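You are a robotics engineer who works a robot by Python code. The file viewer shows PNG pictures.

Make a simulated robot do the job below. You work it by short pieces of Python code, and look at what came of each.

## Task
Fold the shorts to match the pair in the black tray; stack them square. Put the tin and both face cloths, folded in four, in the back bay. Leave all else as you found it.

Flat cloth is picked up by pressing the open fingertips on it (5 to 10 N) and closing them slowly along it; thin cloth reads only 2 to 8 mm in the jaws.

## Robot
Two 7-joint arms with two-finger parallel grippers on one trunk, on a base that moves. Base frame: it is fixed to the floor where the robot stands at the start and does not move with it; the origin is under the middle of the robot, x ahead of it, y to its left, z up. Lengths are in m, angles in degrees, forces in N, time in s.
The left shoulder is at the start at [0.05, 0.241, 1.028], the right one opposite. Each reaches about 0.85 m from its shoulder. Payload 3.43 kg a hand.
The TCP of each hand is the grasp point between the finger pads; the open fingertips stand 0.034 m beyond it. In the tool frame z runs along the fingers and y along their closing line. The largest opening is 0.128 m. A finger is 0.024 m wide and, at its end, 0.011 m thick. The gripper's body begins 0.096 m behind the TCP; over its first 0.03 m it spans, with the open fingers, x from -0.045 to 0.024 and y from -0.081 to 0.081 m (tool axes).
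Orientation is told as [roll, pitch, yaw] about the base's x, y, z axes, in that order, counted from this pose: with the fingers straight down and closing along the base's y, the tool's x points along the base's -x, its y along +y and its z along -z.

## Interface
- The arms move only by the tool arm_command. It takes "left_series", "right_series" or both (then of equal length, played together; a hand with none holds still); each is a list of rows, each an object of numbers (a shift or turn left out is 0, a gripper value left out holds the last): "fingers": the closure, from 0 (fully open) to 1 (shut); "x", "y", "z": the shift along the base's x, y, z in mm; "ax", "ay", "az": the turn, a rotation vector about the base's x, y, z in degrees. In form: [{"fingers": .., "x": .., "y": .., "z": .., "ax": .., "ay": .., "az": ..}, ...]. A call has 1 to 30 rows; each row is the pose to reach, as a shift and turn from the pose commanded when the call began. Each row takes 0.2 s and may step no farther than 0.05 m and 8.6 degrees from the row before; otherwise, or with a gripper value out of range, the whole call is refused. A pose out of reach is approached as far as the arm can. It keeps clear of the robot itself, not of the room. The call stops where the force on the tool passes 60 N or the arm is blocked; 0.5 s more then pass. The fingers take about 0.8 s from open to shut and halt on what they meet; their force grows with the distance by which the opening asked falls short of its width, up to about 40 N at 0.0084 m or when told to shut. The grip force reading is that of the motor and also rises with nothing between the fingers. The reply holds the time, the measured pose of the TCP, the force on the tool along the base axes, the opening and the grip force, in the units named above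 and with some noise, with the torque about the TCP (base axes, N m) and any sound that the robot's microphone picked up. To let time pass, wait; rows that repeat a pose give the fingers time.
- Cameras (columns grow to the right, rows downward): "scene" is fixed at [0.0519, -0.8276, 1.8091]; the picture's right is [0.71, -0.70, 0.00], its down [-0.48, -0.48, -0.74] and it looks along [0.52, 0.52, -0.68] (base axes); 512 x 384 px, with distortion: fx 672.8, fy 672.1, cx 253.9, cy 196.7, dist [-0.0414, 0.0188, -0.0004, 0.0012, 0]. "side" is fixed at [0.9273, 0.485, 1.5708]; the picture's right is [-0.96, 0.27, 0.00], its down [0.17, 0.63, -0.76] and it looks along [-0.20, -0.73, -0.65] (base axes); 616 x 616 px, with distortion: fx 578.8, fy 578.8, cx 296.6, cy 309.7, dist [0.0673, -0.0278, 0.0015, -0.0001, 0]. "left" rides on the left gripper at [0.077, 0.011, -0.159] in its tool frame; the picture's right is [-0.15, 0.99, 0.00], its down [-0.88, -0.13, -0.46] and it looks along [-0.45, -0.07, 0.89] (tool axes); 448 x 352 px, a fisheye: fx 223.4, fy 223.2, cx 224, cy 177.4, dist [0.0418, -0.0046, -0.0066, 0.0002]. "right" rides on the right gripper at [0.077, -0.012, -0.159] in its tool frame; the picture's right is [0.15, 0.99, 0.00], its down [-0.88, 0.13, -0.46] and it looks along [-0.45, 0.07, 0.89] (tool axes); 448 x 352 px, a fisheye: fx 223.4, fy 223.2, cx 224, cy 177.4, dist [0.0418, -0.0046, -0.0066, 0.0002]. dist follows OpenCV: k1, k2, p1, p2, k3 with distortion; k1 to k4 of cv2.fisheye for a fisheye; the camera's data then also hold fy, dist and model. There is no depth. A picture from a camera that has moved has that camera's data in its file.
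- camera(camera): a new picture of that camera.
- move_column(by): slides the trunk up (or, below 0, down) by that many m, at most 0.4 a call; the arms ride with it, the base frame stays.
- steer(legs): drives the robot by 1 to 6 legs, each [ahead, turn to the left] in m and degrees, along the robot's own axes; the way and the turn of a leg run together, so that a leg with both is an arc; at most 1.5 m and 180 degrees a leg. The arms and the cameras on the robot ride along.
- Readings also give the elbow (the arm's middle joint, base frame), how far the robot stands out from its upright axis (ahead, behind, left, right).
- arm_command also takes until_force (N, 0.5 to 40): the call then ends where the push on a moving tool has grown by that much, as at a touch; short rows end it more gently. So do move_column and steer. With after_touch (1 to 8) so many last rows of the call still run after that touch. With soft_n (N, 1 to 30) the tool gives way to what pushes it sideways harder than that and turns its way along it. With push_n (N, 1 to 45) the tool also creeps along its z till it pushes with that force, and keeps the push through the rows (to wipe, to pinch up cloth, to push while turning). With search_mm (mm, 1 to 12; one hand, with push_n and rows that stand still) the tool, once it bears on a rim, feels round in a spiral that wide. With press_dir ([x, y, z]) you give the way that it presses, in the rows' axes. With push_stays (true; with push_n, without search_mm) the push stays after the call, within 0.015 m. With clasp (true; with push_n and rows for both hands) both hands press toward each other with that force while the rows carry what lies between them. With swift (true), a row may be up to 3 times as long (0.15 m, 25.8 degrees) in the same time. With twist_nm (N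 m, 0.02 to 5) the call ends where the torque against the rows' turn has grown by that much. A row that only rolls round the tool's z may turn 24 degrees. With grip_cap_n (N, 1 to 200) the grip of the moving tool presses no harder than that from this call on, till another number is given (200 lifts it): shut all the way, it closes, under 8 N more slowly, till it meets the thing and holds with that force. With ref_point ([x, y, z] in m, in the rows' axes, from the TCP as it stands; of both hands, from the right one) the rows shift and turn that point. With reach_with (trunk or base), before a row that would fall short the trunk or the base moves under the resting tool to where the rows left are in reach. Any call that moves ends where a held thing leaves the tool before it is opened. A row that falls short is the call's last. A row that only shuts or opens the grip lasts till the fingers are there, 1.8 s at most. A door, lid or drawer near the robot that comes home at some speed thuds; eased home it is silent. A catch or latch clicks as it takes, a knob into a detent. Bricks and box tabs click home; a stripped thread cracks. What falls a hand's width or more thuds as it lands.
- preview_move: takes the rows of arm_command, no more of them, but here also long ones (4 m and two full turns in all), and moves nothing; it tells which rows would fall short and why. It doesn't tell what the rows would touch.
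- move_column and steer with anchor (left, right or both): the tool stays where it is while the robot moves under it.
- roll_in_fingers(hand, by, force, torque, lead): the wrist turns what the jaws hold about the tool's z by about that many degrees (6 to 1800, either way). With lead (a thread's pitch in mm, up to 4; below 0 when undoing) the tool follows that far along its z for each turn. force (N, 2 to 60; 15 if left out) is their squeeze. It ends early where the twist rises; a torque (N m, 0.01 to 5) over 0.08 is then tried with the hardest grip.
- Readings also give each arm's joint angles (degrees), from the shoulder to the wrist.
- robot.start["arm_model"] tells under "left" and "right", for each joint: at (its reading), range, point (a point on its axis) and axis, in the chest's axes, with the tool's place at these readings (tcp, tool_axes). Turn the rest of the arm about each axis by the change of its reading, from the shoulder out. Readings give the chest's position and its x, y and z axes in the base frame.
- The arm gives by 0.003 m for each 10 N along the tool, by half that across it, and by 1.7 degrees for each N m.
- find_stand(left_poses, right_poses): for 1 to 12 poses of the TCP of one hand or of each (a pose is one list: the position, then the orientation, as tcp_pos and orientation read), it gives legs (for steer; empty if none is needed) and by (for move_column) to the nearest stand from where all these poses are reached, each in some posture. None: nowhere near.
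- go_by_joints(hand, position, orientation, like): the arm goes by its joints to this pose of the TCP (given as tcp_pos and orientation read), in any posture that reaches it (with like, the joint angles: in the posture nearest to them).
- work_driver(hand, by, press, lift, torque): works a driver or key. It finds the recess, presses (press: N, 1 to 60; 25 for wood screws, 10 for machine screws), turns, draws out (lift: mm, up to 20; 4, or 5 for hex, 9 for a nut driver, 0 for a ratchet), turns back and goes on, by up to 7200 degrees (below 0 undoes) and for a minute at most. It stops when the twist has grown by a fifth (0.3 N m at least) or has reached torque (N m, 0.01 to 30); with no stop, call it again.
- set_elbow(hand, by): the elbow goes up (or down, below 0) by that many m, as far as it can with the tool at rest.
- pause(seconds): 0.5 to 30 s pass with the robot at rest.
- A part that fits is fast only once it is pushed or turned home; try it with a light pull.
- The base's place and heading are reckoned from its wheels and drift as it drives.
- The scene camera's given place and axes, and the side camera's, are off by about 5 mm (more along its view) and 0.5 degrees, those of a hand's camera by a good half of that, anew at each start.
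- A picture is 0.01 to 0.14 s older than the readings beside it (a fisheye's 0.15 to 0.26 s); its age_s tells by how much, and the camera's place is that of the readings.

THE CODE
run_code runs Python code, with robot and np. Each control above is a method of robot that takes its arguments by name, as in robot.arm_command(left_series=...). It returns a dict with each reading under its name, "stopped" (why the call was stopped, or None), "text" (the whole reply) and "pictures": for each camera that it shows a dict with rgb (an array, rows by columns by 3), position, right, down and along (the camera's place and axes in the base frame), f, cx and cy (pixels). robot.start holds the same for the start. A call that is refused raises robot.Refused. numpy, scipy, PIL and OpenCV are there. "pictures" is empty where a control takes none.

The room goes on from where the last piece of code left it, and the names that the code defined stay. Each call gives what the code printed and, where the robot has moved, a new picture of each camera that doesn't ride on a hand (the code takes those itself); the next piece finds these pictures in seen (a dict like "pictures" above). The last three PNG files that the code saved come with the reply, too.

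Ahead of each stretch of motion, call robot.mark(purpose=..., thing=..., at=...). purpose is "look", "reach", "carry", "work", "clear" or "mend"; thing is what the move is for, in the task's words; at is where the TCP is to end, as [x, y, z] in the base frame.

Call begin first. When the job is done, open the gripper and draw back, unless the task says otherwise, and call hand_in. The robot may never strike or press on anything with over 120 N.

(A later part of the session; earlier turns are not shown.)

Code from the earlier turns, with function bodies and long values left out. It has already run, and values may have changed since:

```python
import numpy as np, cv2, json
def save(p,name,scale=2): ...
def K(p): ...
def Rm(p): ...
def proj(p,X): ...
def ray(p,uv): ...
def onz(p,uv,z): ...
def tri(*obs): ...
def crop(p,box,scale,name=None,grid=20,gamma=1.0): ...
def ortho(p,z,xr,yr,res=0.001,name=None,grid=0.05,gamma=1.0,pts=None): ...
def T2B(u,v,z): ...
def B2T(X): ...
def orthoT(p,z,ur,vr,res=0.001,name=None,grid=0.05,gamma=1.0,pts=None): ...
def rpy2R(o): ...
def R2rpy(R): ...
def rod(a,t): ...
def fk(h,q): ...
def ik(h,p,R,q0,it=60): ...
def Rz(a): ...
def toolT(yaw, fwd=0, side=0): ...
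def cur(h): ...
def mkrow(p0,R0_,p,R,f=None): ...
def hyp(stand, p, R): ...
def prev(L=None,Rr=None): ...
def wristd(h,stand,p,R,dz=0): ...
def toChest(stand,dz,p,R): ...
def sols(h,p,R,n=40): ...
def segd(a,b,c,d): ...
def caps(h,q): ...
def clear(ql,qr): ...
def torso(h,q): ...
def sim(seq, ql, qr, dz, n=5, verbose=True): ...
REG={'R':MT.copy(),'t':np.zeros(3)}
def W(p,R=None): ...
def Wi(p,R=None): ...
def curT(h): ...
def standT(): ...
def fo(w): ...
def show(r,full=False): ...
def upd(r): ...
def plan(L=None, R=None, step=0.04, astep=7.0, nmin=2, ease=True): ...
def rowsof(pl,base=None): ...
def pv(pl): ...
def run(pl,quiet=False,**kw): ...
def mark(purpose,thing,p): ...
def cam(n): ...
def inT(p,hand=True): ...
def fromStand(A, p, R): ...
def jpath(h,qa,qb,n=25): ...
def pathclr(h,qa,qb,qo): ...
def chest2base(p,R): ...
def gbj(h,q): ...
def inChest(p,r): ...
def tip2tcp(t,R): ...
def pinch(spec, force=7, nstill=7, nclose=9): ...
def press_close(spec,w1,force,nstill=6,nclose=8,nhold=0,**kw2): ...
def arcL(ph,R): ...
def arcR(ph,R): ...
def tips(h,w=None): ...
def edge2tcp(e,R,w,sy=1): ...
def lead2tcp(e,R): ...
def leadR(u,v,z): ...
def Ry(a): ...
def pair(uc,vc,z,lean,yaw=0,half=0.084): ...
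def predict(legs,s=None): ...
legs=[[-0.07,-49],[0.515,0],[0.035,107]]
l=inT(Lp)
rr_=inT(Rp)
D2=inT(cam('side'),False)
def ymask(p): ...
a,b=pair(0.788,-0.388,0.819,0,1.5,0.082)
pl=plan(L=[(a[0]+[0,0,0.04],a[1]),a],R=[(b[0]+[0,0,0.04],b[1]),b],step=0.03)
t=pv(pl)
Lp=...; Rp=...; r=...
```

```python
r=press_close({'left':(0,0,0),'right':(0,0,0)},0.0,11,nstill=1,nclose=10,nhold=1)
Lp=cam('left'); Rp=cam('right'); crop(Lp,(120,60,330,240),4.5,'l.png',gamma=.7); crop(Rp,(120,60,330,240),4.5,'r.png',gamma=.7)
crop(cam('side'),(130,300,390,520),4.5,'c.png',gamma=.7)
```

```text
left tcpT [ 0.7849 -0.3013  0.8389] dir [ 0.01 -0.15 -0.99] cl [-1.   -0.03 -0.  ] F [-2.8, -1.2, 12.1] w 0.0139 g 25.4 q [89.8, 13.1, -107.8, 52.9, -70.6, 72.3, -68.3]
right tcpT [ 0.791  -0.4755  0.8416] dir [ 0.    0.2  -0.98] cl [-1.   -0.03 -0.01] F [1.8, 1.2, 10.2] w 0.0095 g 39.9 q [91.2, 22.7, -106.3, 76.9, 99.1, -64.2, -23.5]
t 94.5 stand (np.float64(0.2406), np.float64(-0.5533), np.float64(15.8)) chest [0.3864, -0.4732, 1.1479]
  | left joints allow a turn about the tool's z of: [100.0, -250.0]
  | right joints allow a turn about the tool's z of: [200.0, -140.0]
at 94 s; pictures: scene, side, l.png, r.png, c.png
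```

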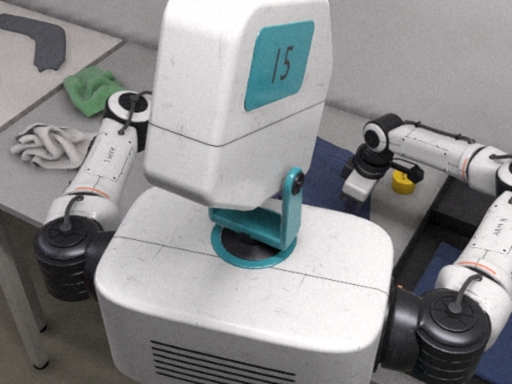

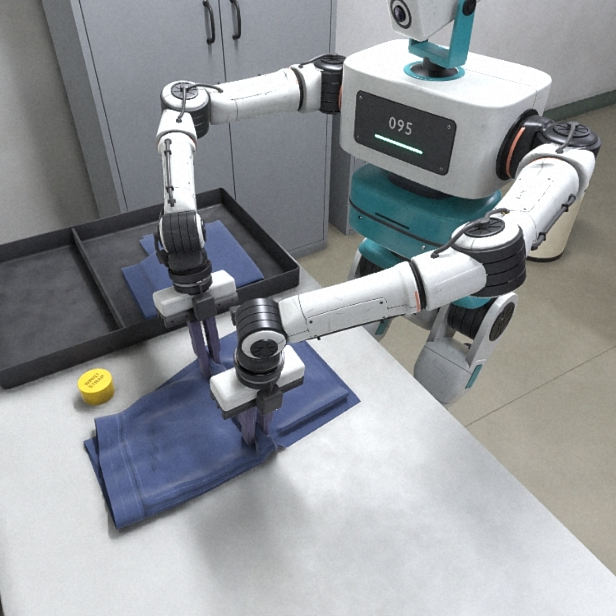

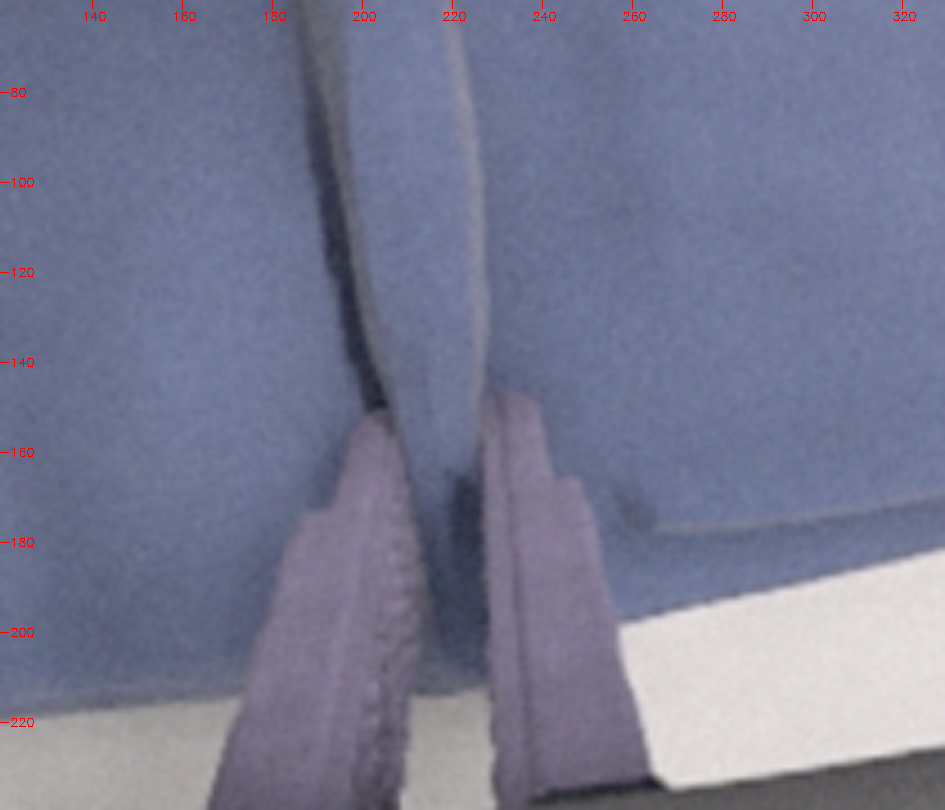

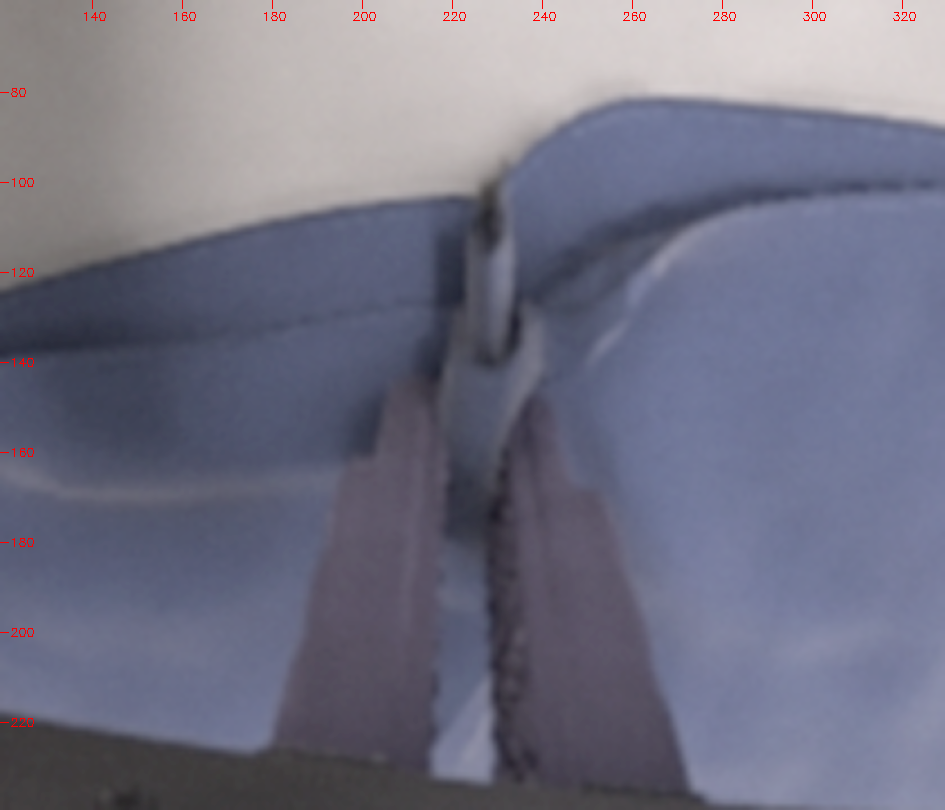

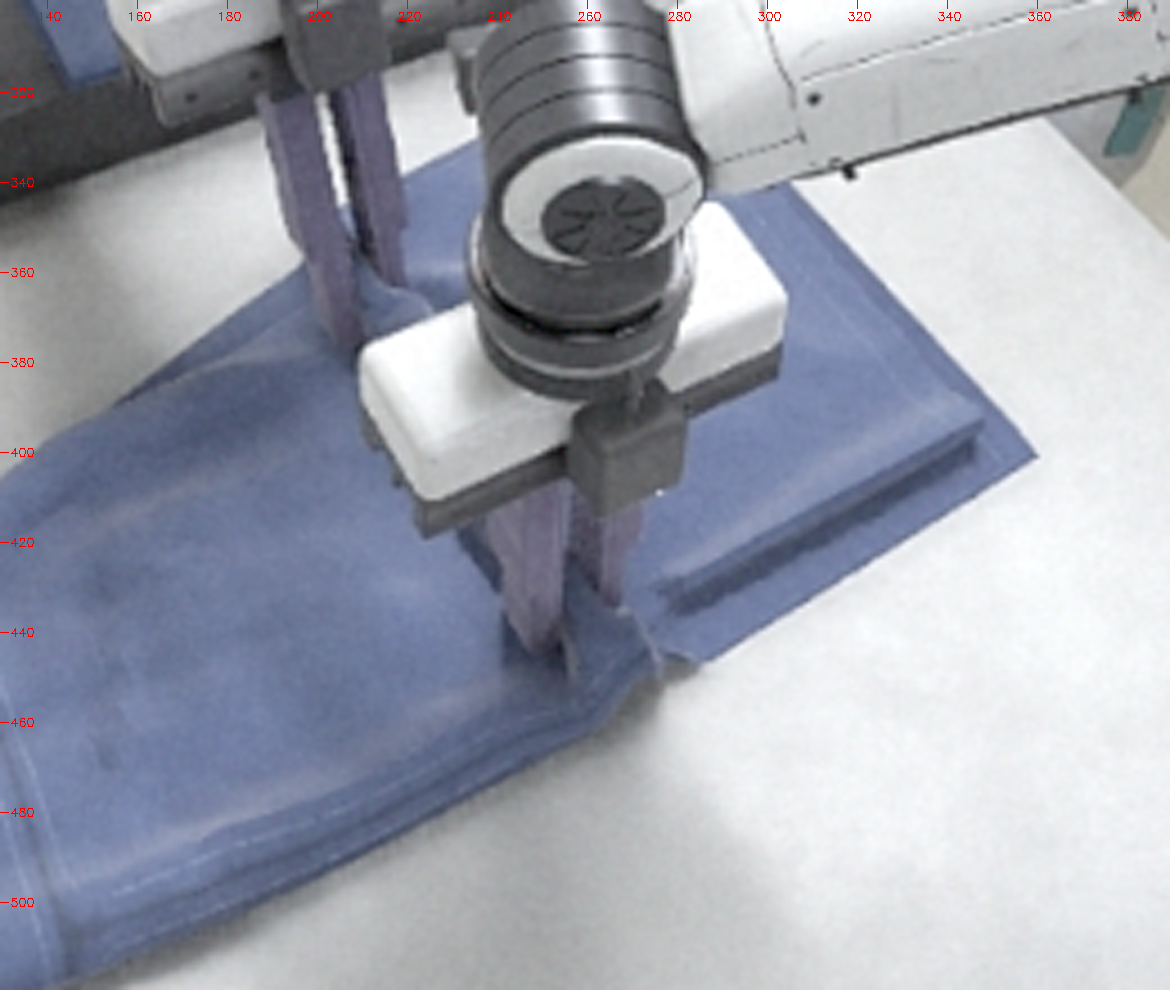

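```python
mark('work','shorts',pair(0.788,-0.40,1.10,22,1.5,0.083)[1][0])
w=[pair(0.788,-0.388,0.84,0,1.5,0.0825),pair(0.788,-0.388,0.91,3,1.5,0.083)]
pl=plan(L=[x[0] for x in w],R=[x[1] for x in w],step=0.018); print(pv(pl)); r=run(pl)
Lp=cam('left'); Rp=cam('right'); save(Lp,'l.png'); save(Rp,'r.png')
crop(cam('side'),(130,280,400,520),4.5,'c.png',gamma=.7)
```

```text
every row is in reach
left tcpT [ 0.7842 -0.2998  0.9371] dir [ 0.05 -0.15 -0.99] cl [-1.   -0.02 -0.05] F [2.3, -1.6, -1.5] w 0.0112 g 40.1 q [99.8, 17.6, -104.4, 61.1, -69.5, 78.0, -64.5]
right tcpT [ 0.7879 -0.4782  0.9366] dir [ 0.03  0.19 -0.98] cl [-1.   -0.03 -0.04] F [0.3, 1.8, -0.7] w 0.0089 g 37.6 q [101.2, 24.8, -102.9, 82.0, 102.8, -72.6, -20.5]
t 96.4 stand (np.float64(0.2406), np.float64(-0.5533), np.float64(15.8)) chest [0.388, -0.4722, 1.147]
  | left joints allow a turn about the tool's z of: [110.0, -250.0]
  | right joints allow a turn about the tool's z of: [210.0, -150.0]
at 96 s; pictures: scene, side, l.png, r.png, c.png
```

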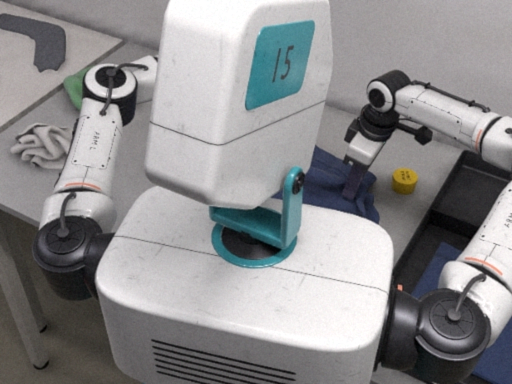

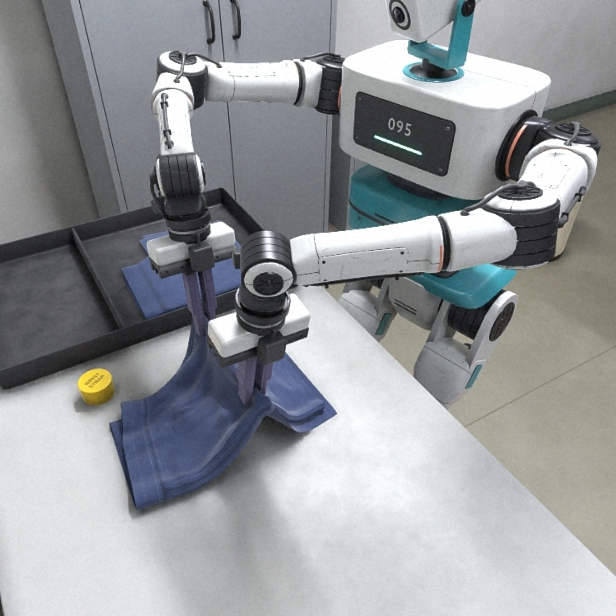

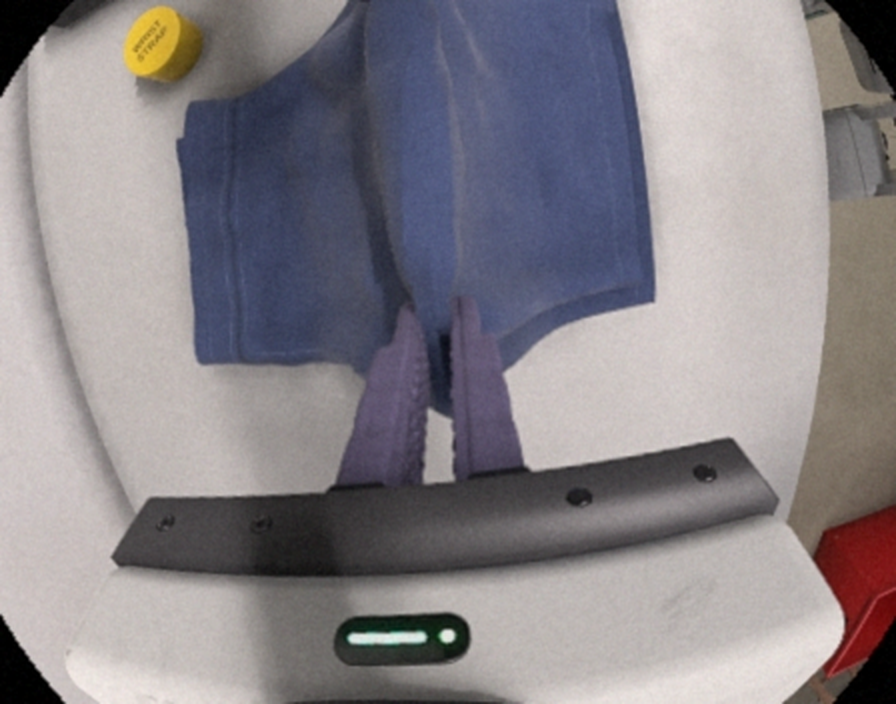

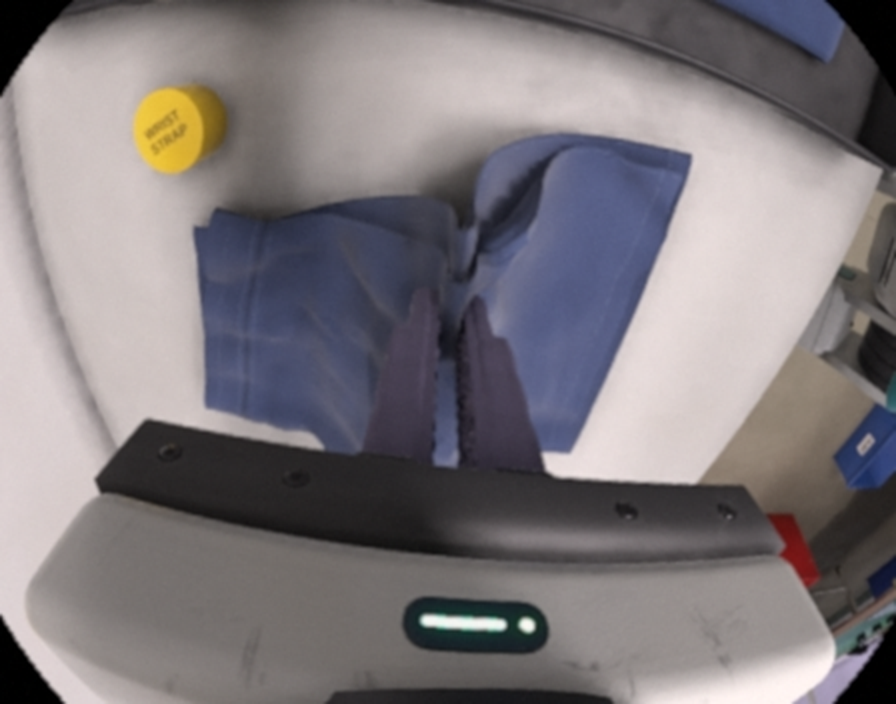

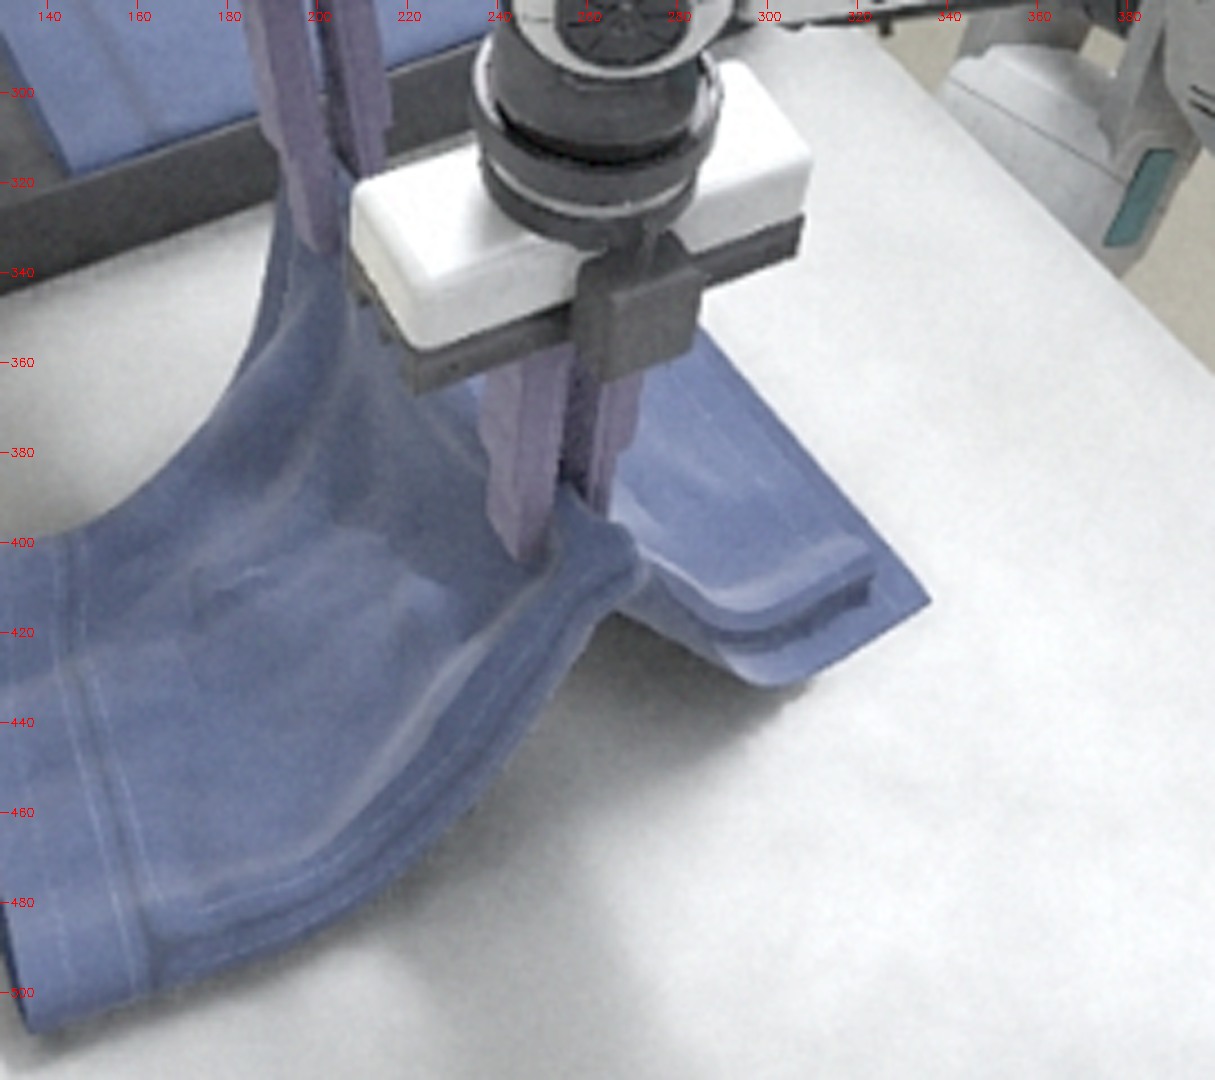

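```python
w=[pair(0.788,-0.39,1.01,10,1.5,0.083),pair(0.788,-0.395,1.12,22,1.5,0.083)]
pl=plan(L=[x[0] for x in w],R=[x[1] for x in w],step=0.022); t=pv(pl); print(t)
if t.startswith('every'):
    r=run(pl)
    Lp=cam('left'); Rp=cam('right'); save(Lp,'l.png'); save(Rp,'r.png')
    crop(cam('side'),(100,150,400,500),3,'c.png',gamma=.7)
```

```text
every row is in reach
left tcpT [ 0.7739 -0.3064  1.1505] dir [ 0.37 -0.15 -0.92] cl [-0.93 -0.03 -0.37] F [3.2, -1.8, -2.0] w 0.0075 g 28.5 q [120.1, 25.9, -96.9, 74.6, -70.2, 80.2, -56.5]
right tcpT [ 0.7779 -0.4847  1.1512] dir [ 0.36  0.2  -0.91] cl [-0.93 -0.03 -0.37] F [-0.7, 2.2, -0.9] w 0.0087 g 37.7 q [123.3, 26.4, -95.1, 89.3, 100.9, -84.5, -14.2]
t 99.3 stand (np.float64(0.2406), np.float64(-0.5533), np.float64(15.8)) chest [0.3883, -0.4721, 1.148]
  | left joints allow a turn about the tool's z of: [110.0, -250.0]
  | right joints allow a turn about the tool's z of: [190.0, -150.0]
at 100 s; pictures: scene, side, l.png, r.png, c.png
```

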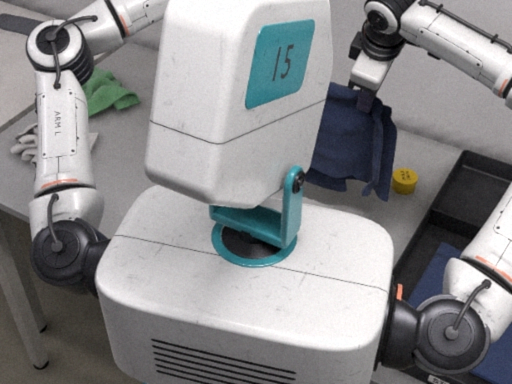

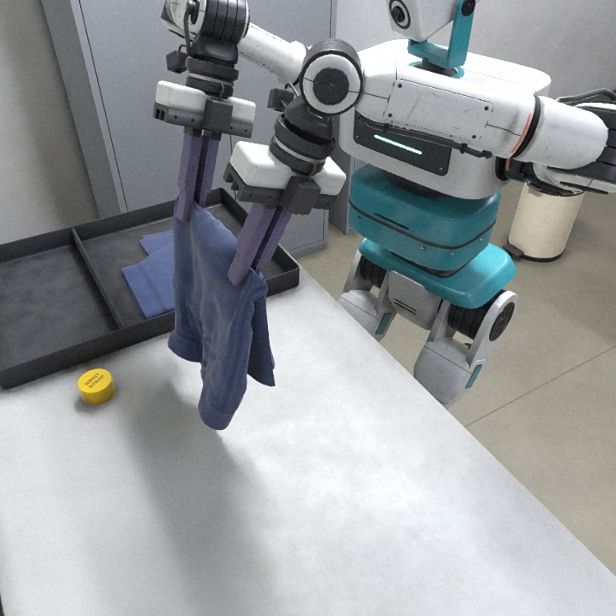

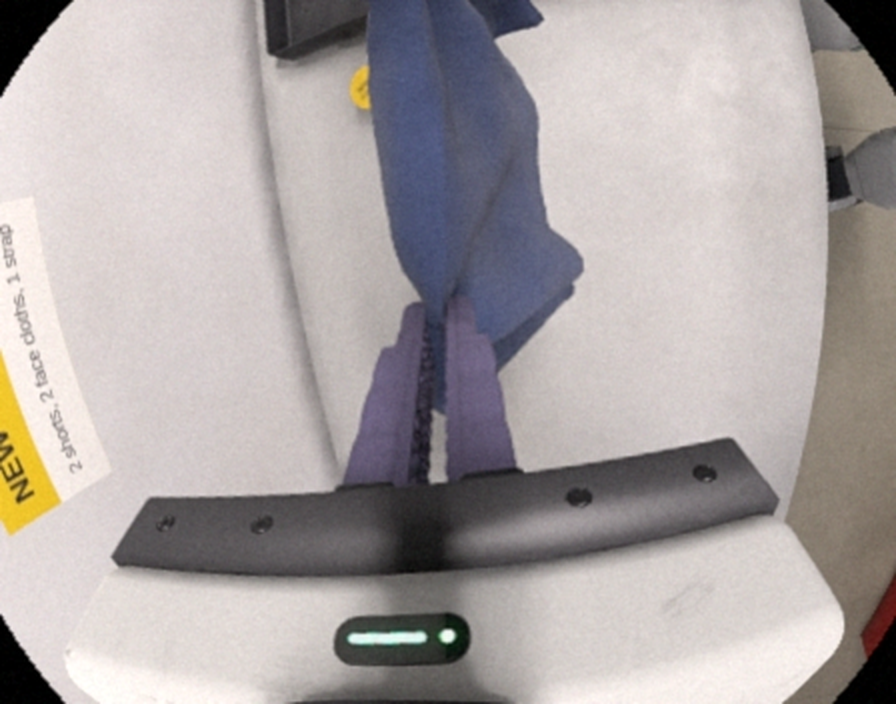

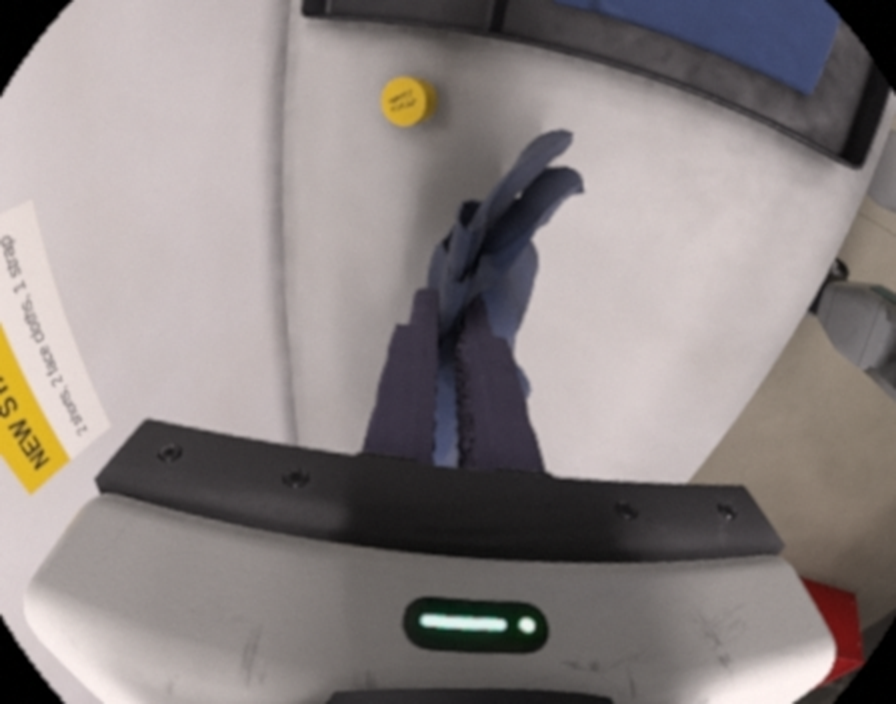

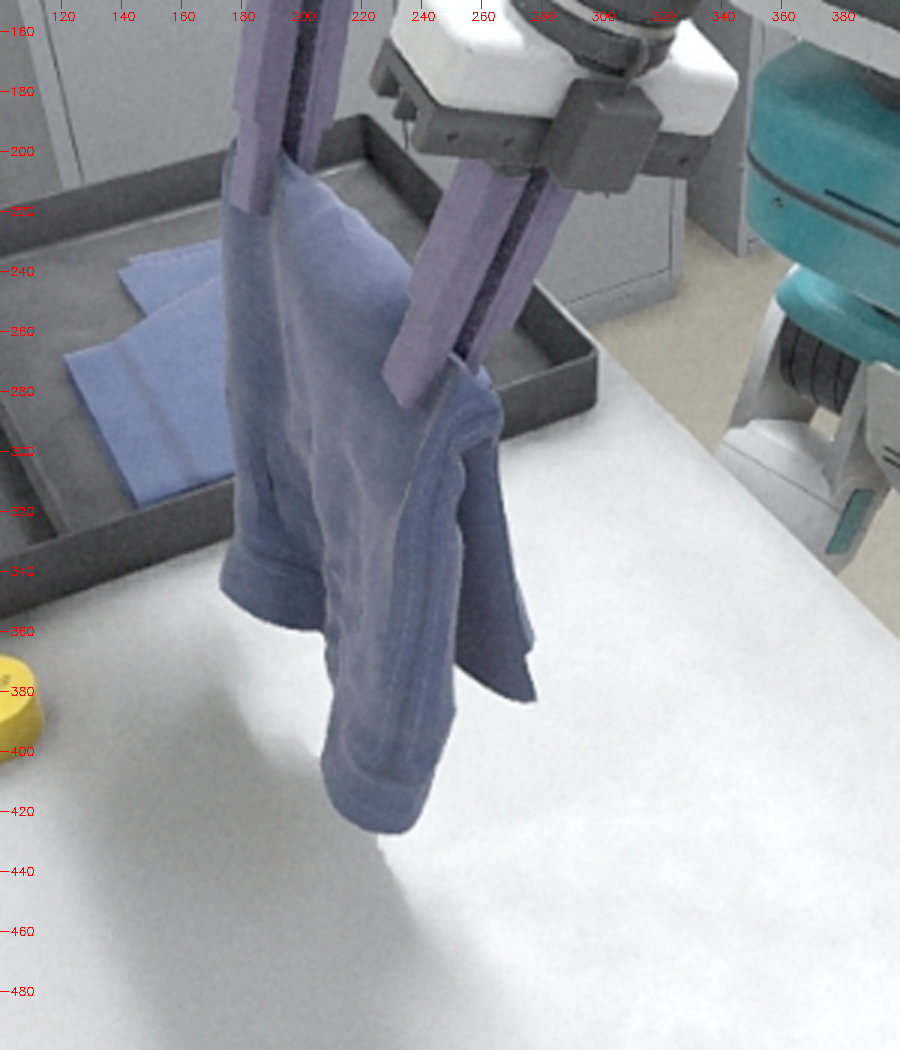

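```python
legs=[[-0.085,-40]]; predict(legs)
mark('carry','shorts',pair(0.62,-0.79,0.835,48,-2,0.083)[1][0])
r=upd(robot.steer(legs=legs)); show(r)
Lp=cam('left'); Rp=cam('right'); save(Lp,'l.png'); save(Rp,'r.png')
ortho(inT(Rp),0.81,(0.45,1.2),(-1.1,-0.45),0.0008,'a.png',gamma=.6)
```

```text
-> 0.158 -0.547 -24.2
left tcpT [ 0.7245 -0.6963  1.1509] dir [ 0.19 -0.35 -0.92] cl [-0.73  0.58 -0.37] F [1.8, -4.0, -1.6] w 0.0075 g 28.8 q [120.0, 25.9, -96.8, 74.6, -70.2, 80.2, -56.5]
right tcpT [ 0.6128 -0.8355  1.1509] dir [ 0.41 -0.09 -0.91] cl [-0.72  0.57 -0.38] F [0.7, 0.8, -1.1] w 0.0085 g 35.9 q [123.4, 26.3, -95.2, 89.6, 100.5, -84.6, -13.8]
t 103.0 stand (np.float64(0.1608), np.float64(-0.5409), np.float64(-23.7)) chest [0.3051, -0.4875, 1.1481]
at 103 s; pictures: scene, side, l.png, r.png, a.png
```

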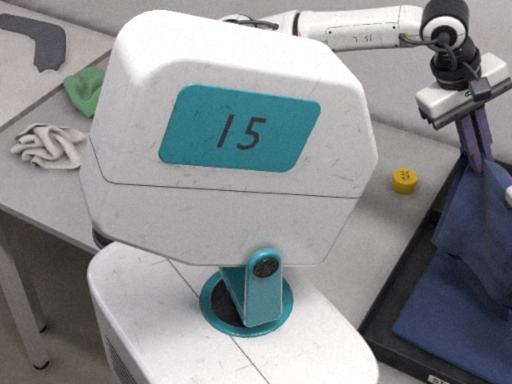

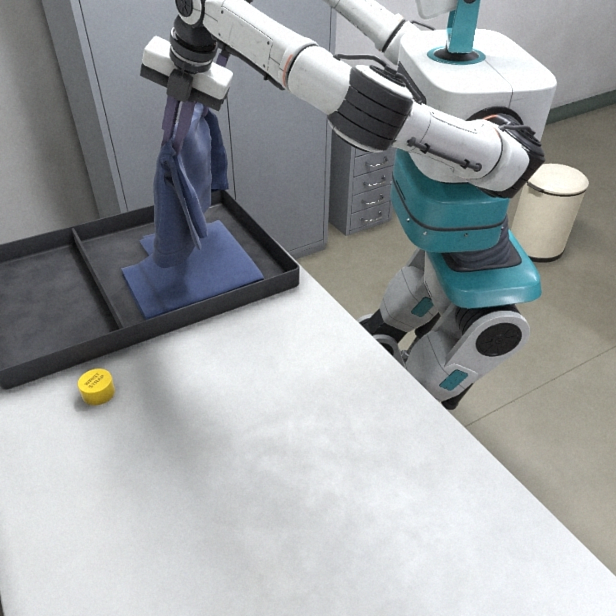

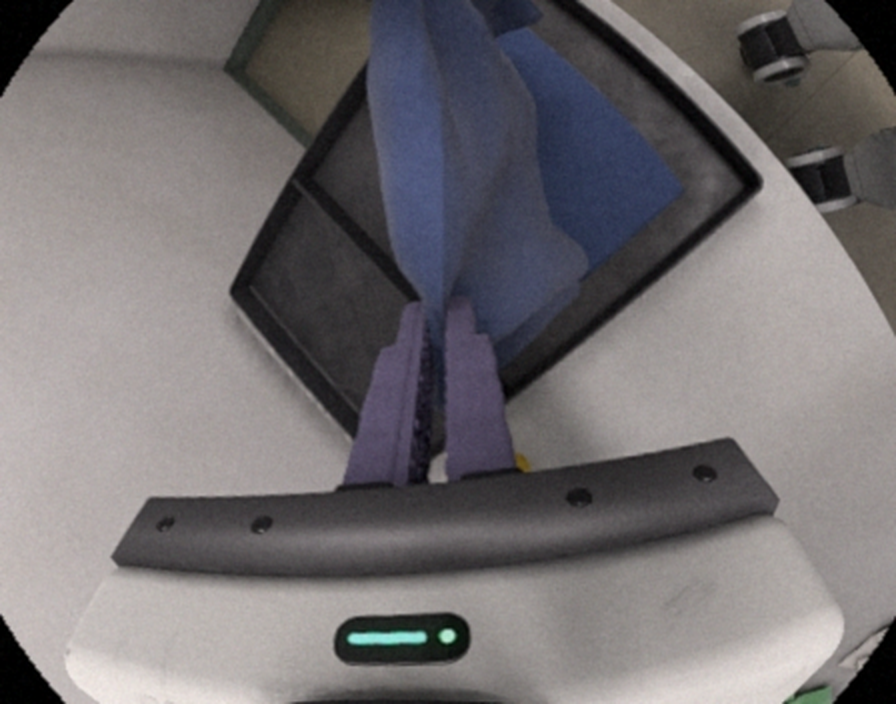

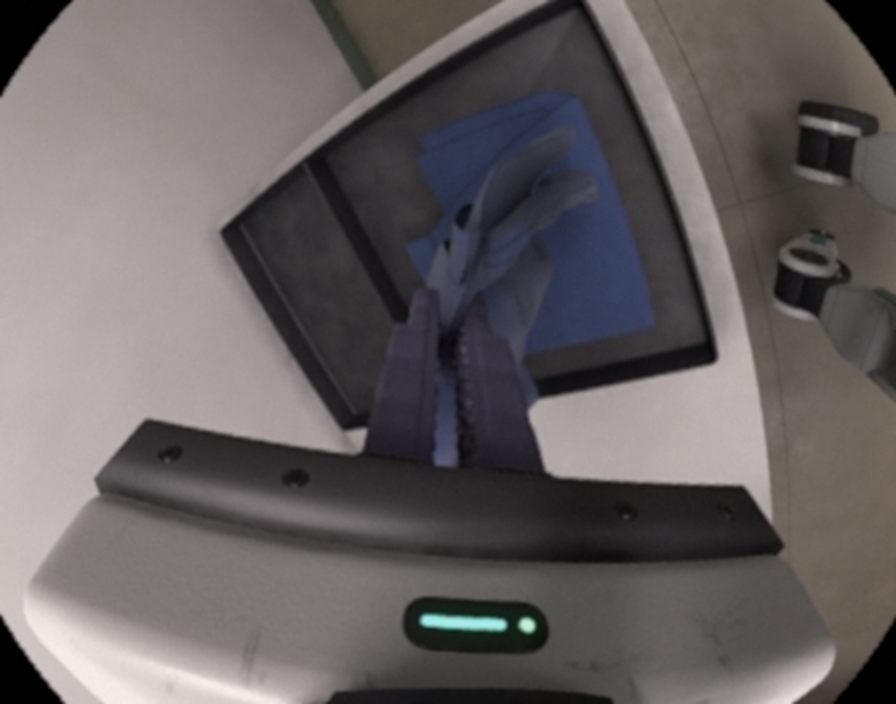

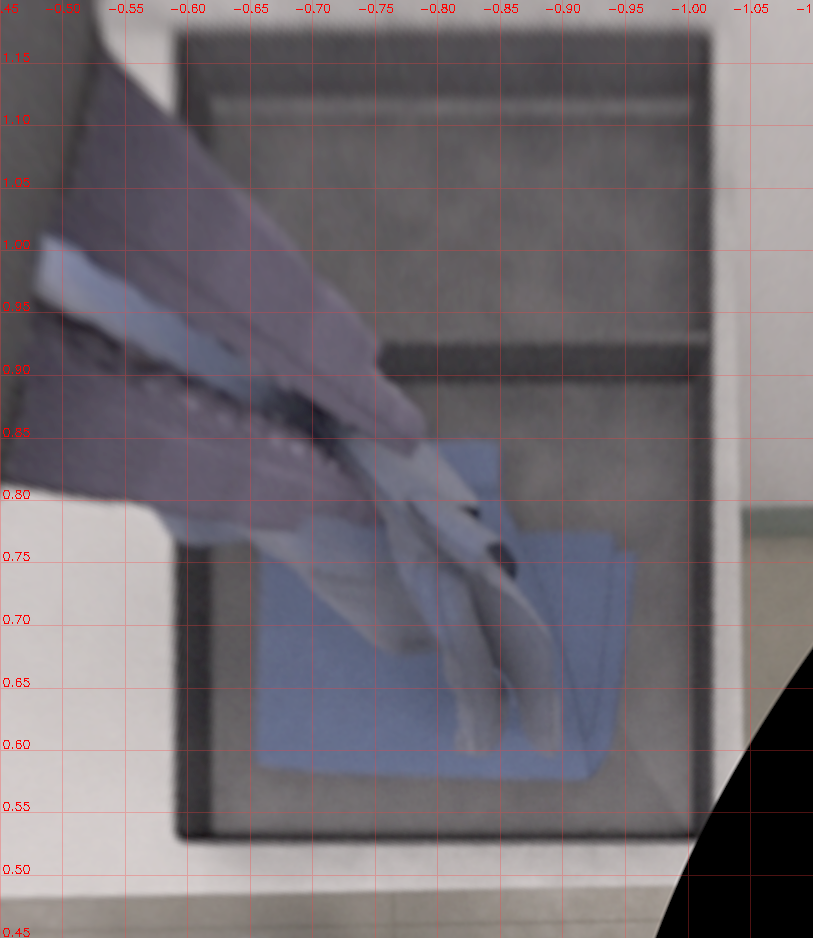

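```python
HF=0.0845
w=[pair(0.76,-0.778,1.12,34,-20,0.0835),pair(0.83,-0.787,1.11,47,-5,HF),pair(0.848,-0.788,1.078,52,-2,HF)]
pl=plan(L=[x[0] for x in w],R=[x[1] for x in w],step=0.022,astep=4); t=pv(pl); print(len(pl['left']),t)
if t.startswith('every'):
    r=run(pl)
    Lp=cam('left'); Rp=cam('right'); save(Lp,'l.png'); save(Rp,'r.png')
    crop(cam('side'),(20,60,320,360),3.5,'c.png',gamma=.7)
```

```text
15 every row is in reach
left tcpT [ 0.8247 -0.6977  1.098 ] dir [ 0.77 -0.19 -0.61] cl [-0.62  0.02 -0.79] F [2.6, -2.3, -2.4] w 0.0073 g 27.5 q [120.6, 21.1, -115.9, 88.1, -114.3, 65.7, 2.5]
right tcpT [ 0.8183 -0.8772  1.0982] dir [ 0.78  0.16 -0.61] cl [-0.62  0.03 -0.79] F [-0.4, 1.6, 0.8] w 0.0084 g 36.2 q [100.1, 19.7, -90.1, 60.4, 90.1, -45.2, -73.3]
t 108.8 stand (np.float64(0.1608), np.float64(-0.5408), np.float64(-23.7)) chest [0.3053, -0.4873, 1.1478]
  | left joints allow a turn about the tool's z of: [180.0, -200.0]
  | right joints allow a turn about the tool's z of: [240.0, -90.0]
at 110 s; pictures: scene, side, l.png, r.png, c.png
```

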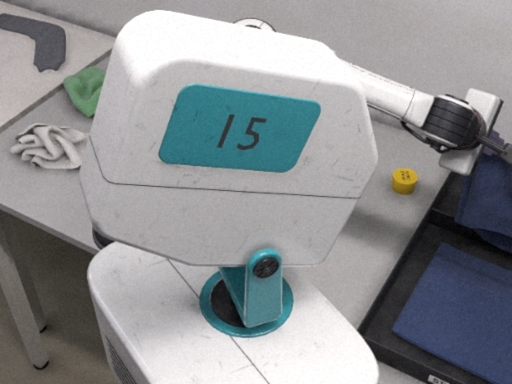

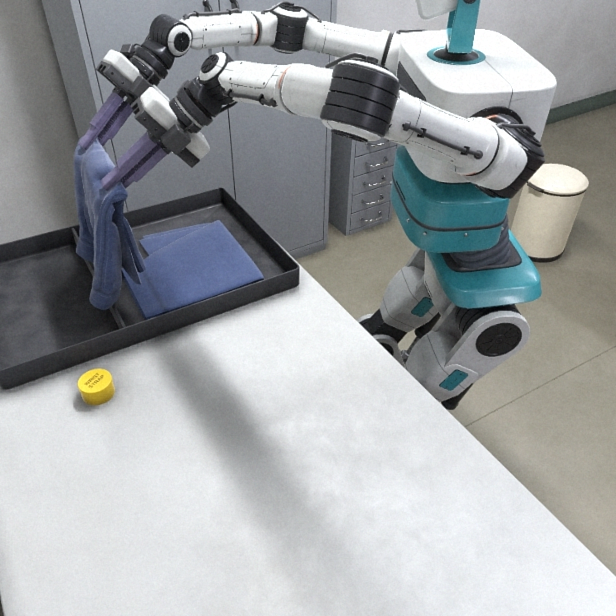

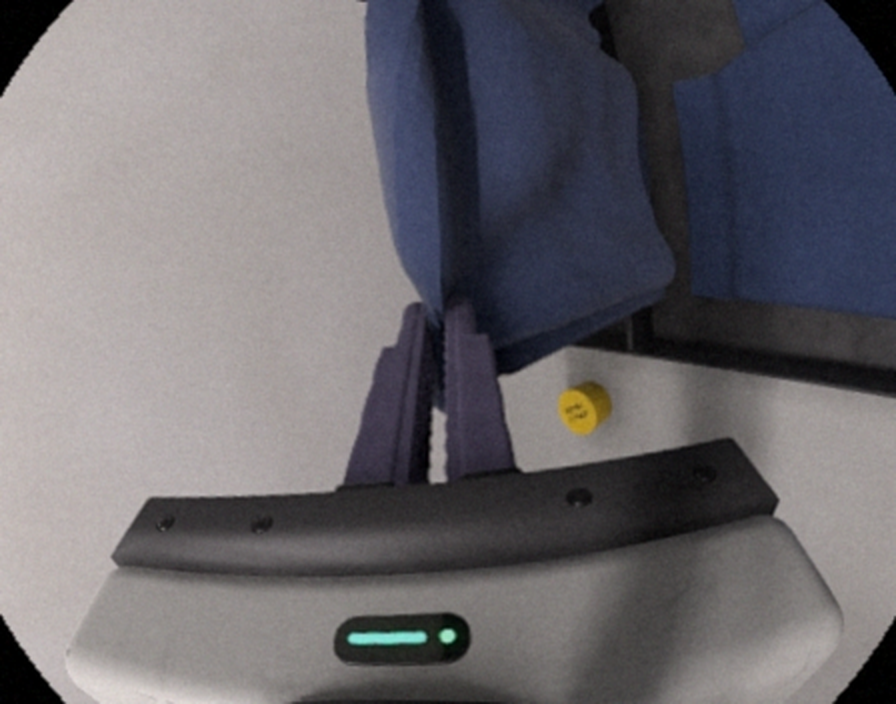

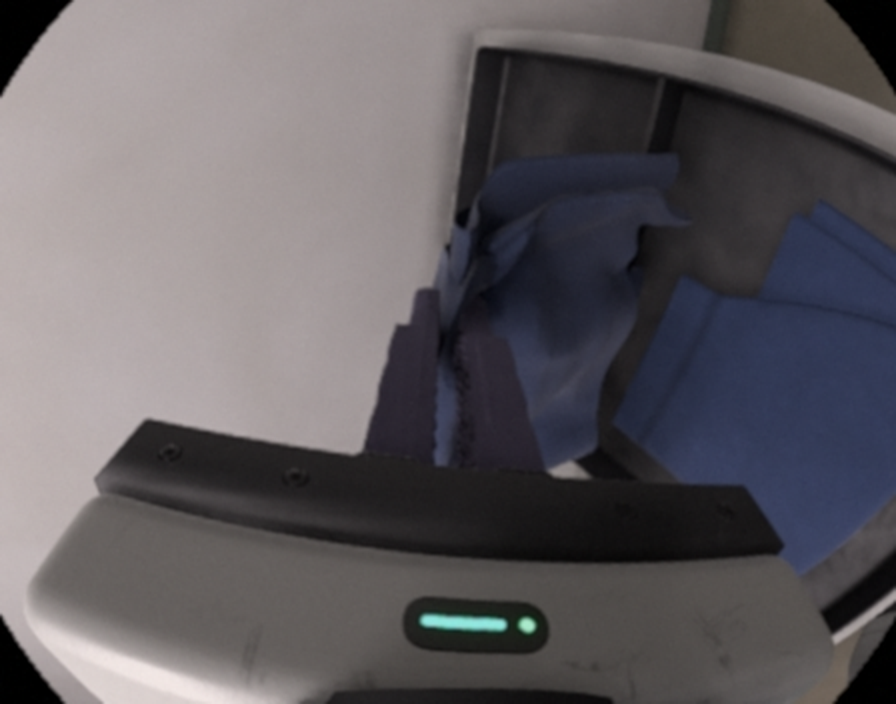

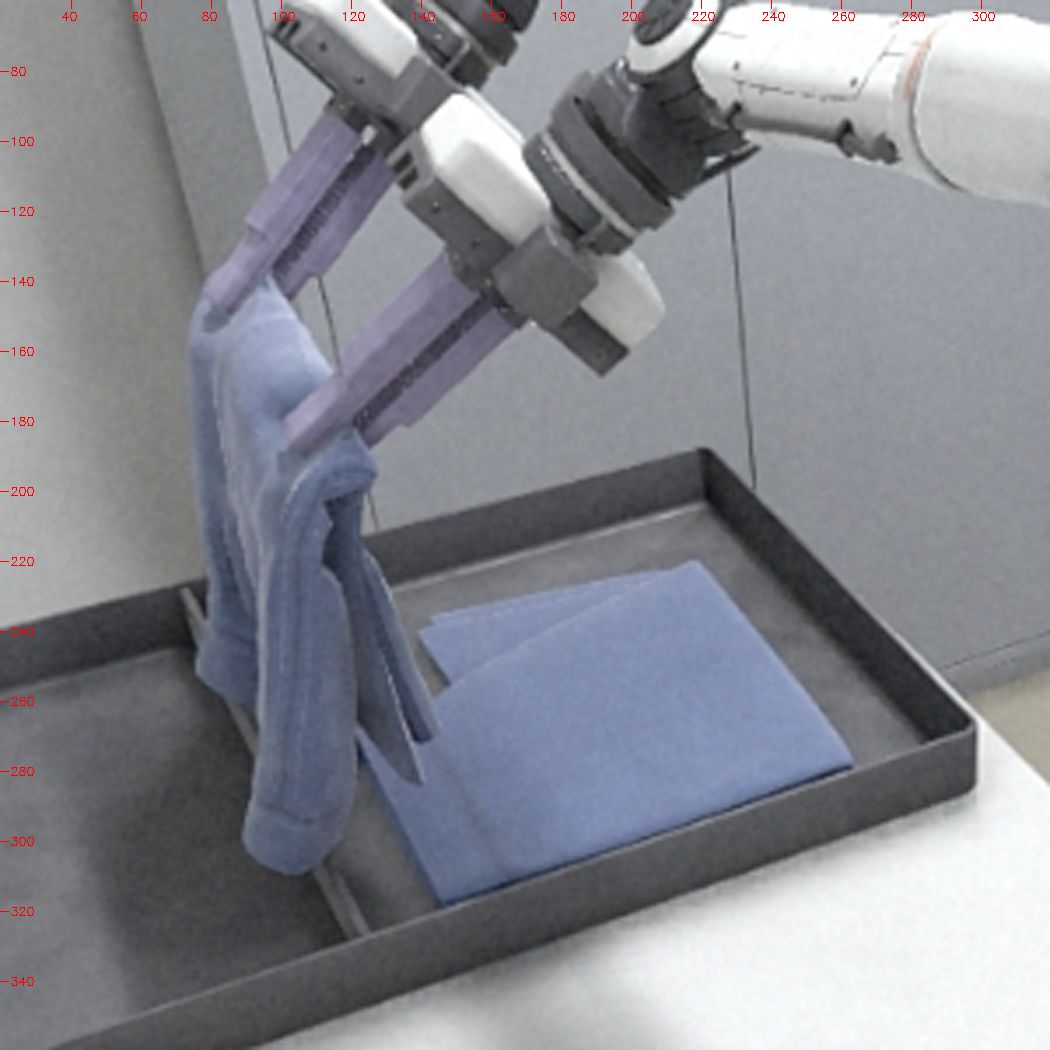

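```python
w=[pair(u,-0.788,z,52,-2,HF) for u,z in ((0.818,1.068),(0.803,1.04),(0.787,1.0),(0.76,0.968))]
pl=plan(L=[x[0] for x in w],R=[x[1] for x in w],step=0.016,astep=4); t=pv(pl); print(len(pl['left']),t)
if t.startswith('every'):
    r=run(pl)
    Lp=cam('left'); Rp=cam('right'); save(Lp,'l.png'); save(Rp,'r.png')
    crop(cam('side'),(40,130,320,360),4,'c.png',gamma=.7)
```

```text
12 every row is in reach
left tcpT [ 0.7368 -0.6973  0.9897] dir [ 0.78 -0.18 -0.6 ] cl [-0.61  0.02 -0.79] F [2.2, -2.6, -2.5] w 0.0072 g 27.6 q [114.2, 18.1, -120.4, 106.8, -128.6, 73.3, 28.2]
right tcpT [ 0.7302 -0.8774  0.9896] dir [ 0.78  0.17 -0.6 ] cl [-0.61  0.02 -0.79] F [-1.3, 2.8, 1.5] w 0.0084 g 36.4 q [93.6, 37.3, -98.1, 91.4, 67.8, -34.8, -49.6]
t 112.5 stand (np.float64(0.1607), np.float64(-0.5409), np.float64(-23.7)) chest [0.3051, -0.4874, 1.148]
  | left joints allow a turn about the tool's z of: [220.0, -180.0]
  | right joints allow a turn about the tool's z of: [280.0, -180.0]
at 113 s; pictures: scene, side, l.png, r.png, c.png
```

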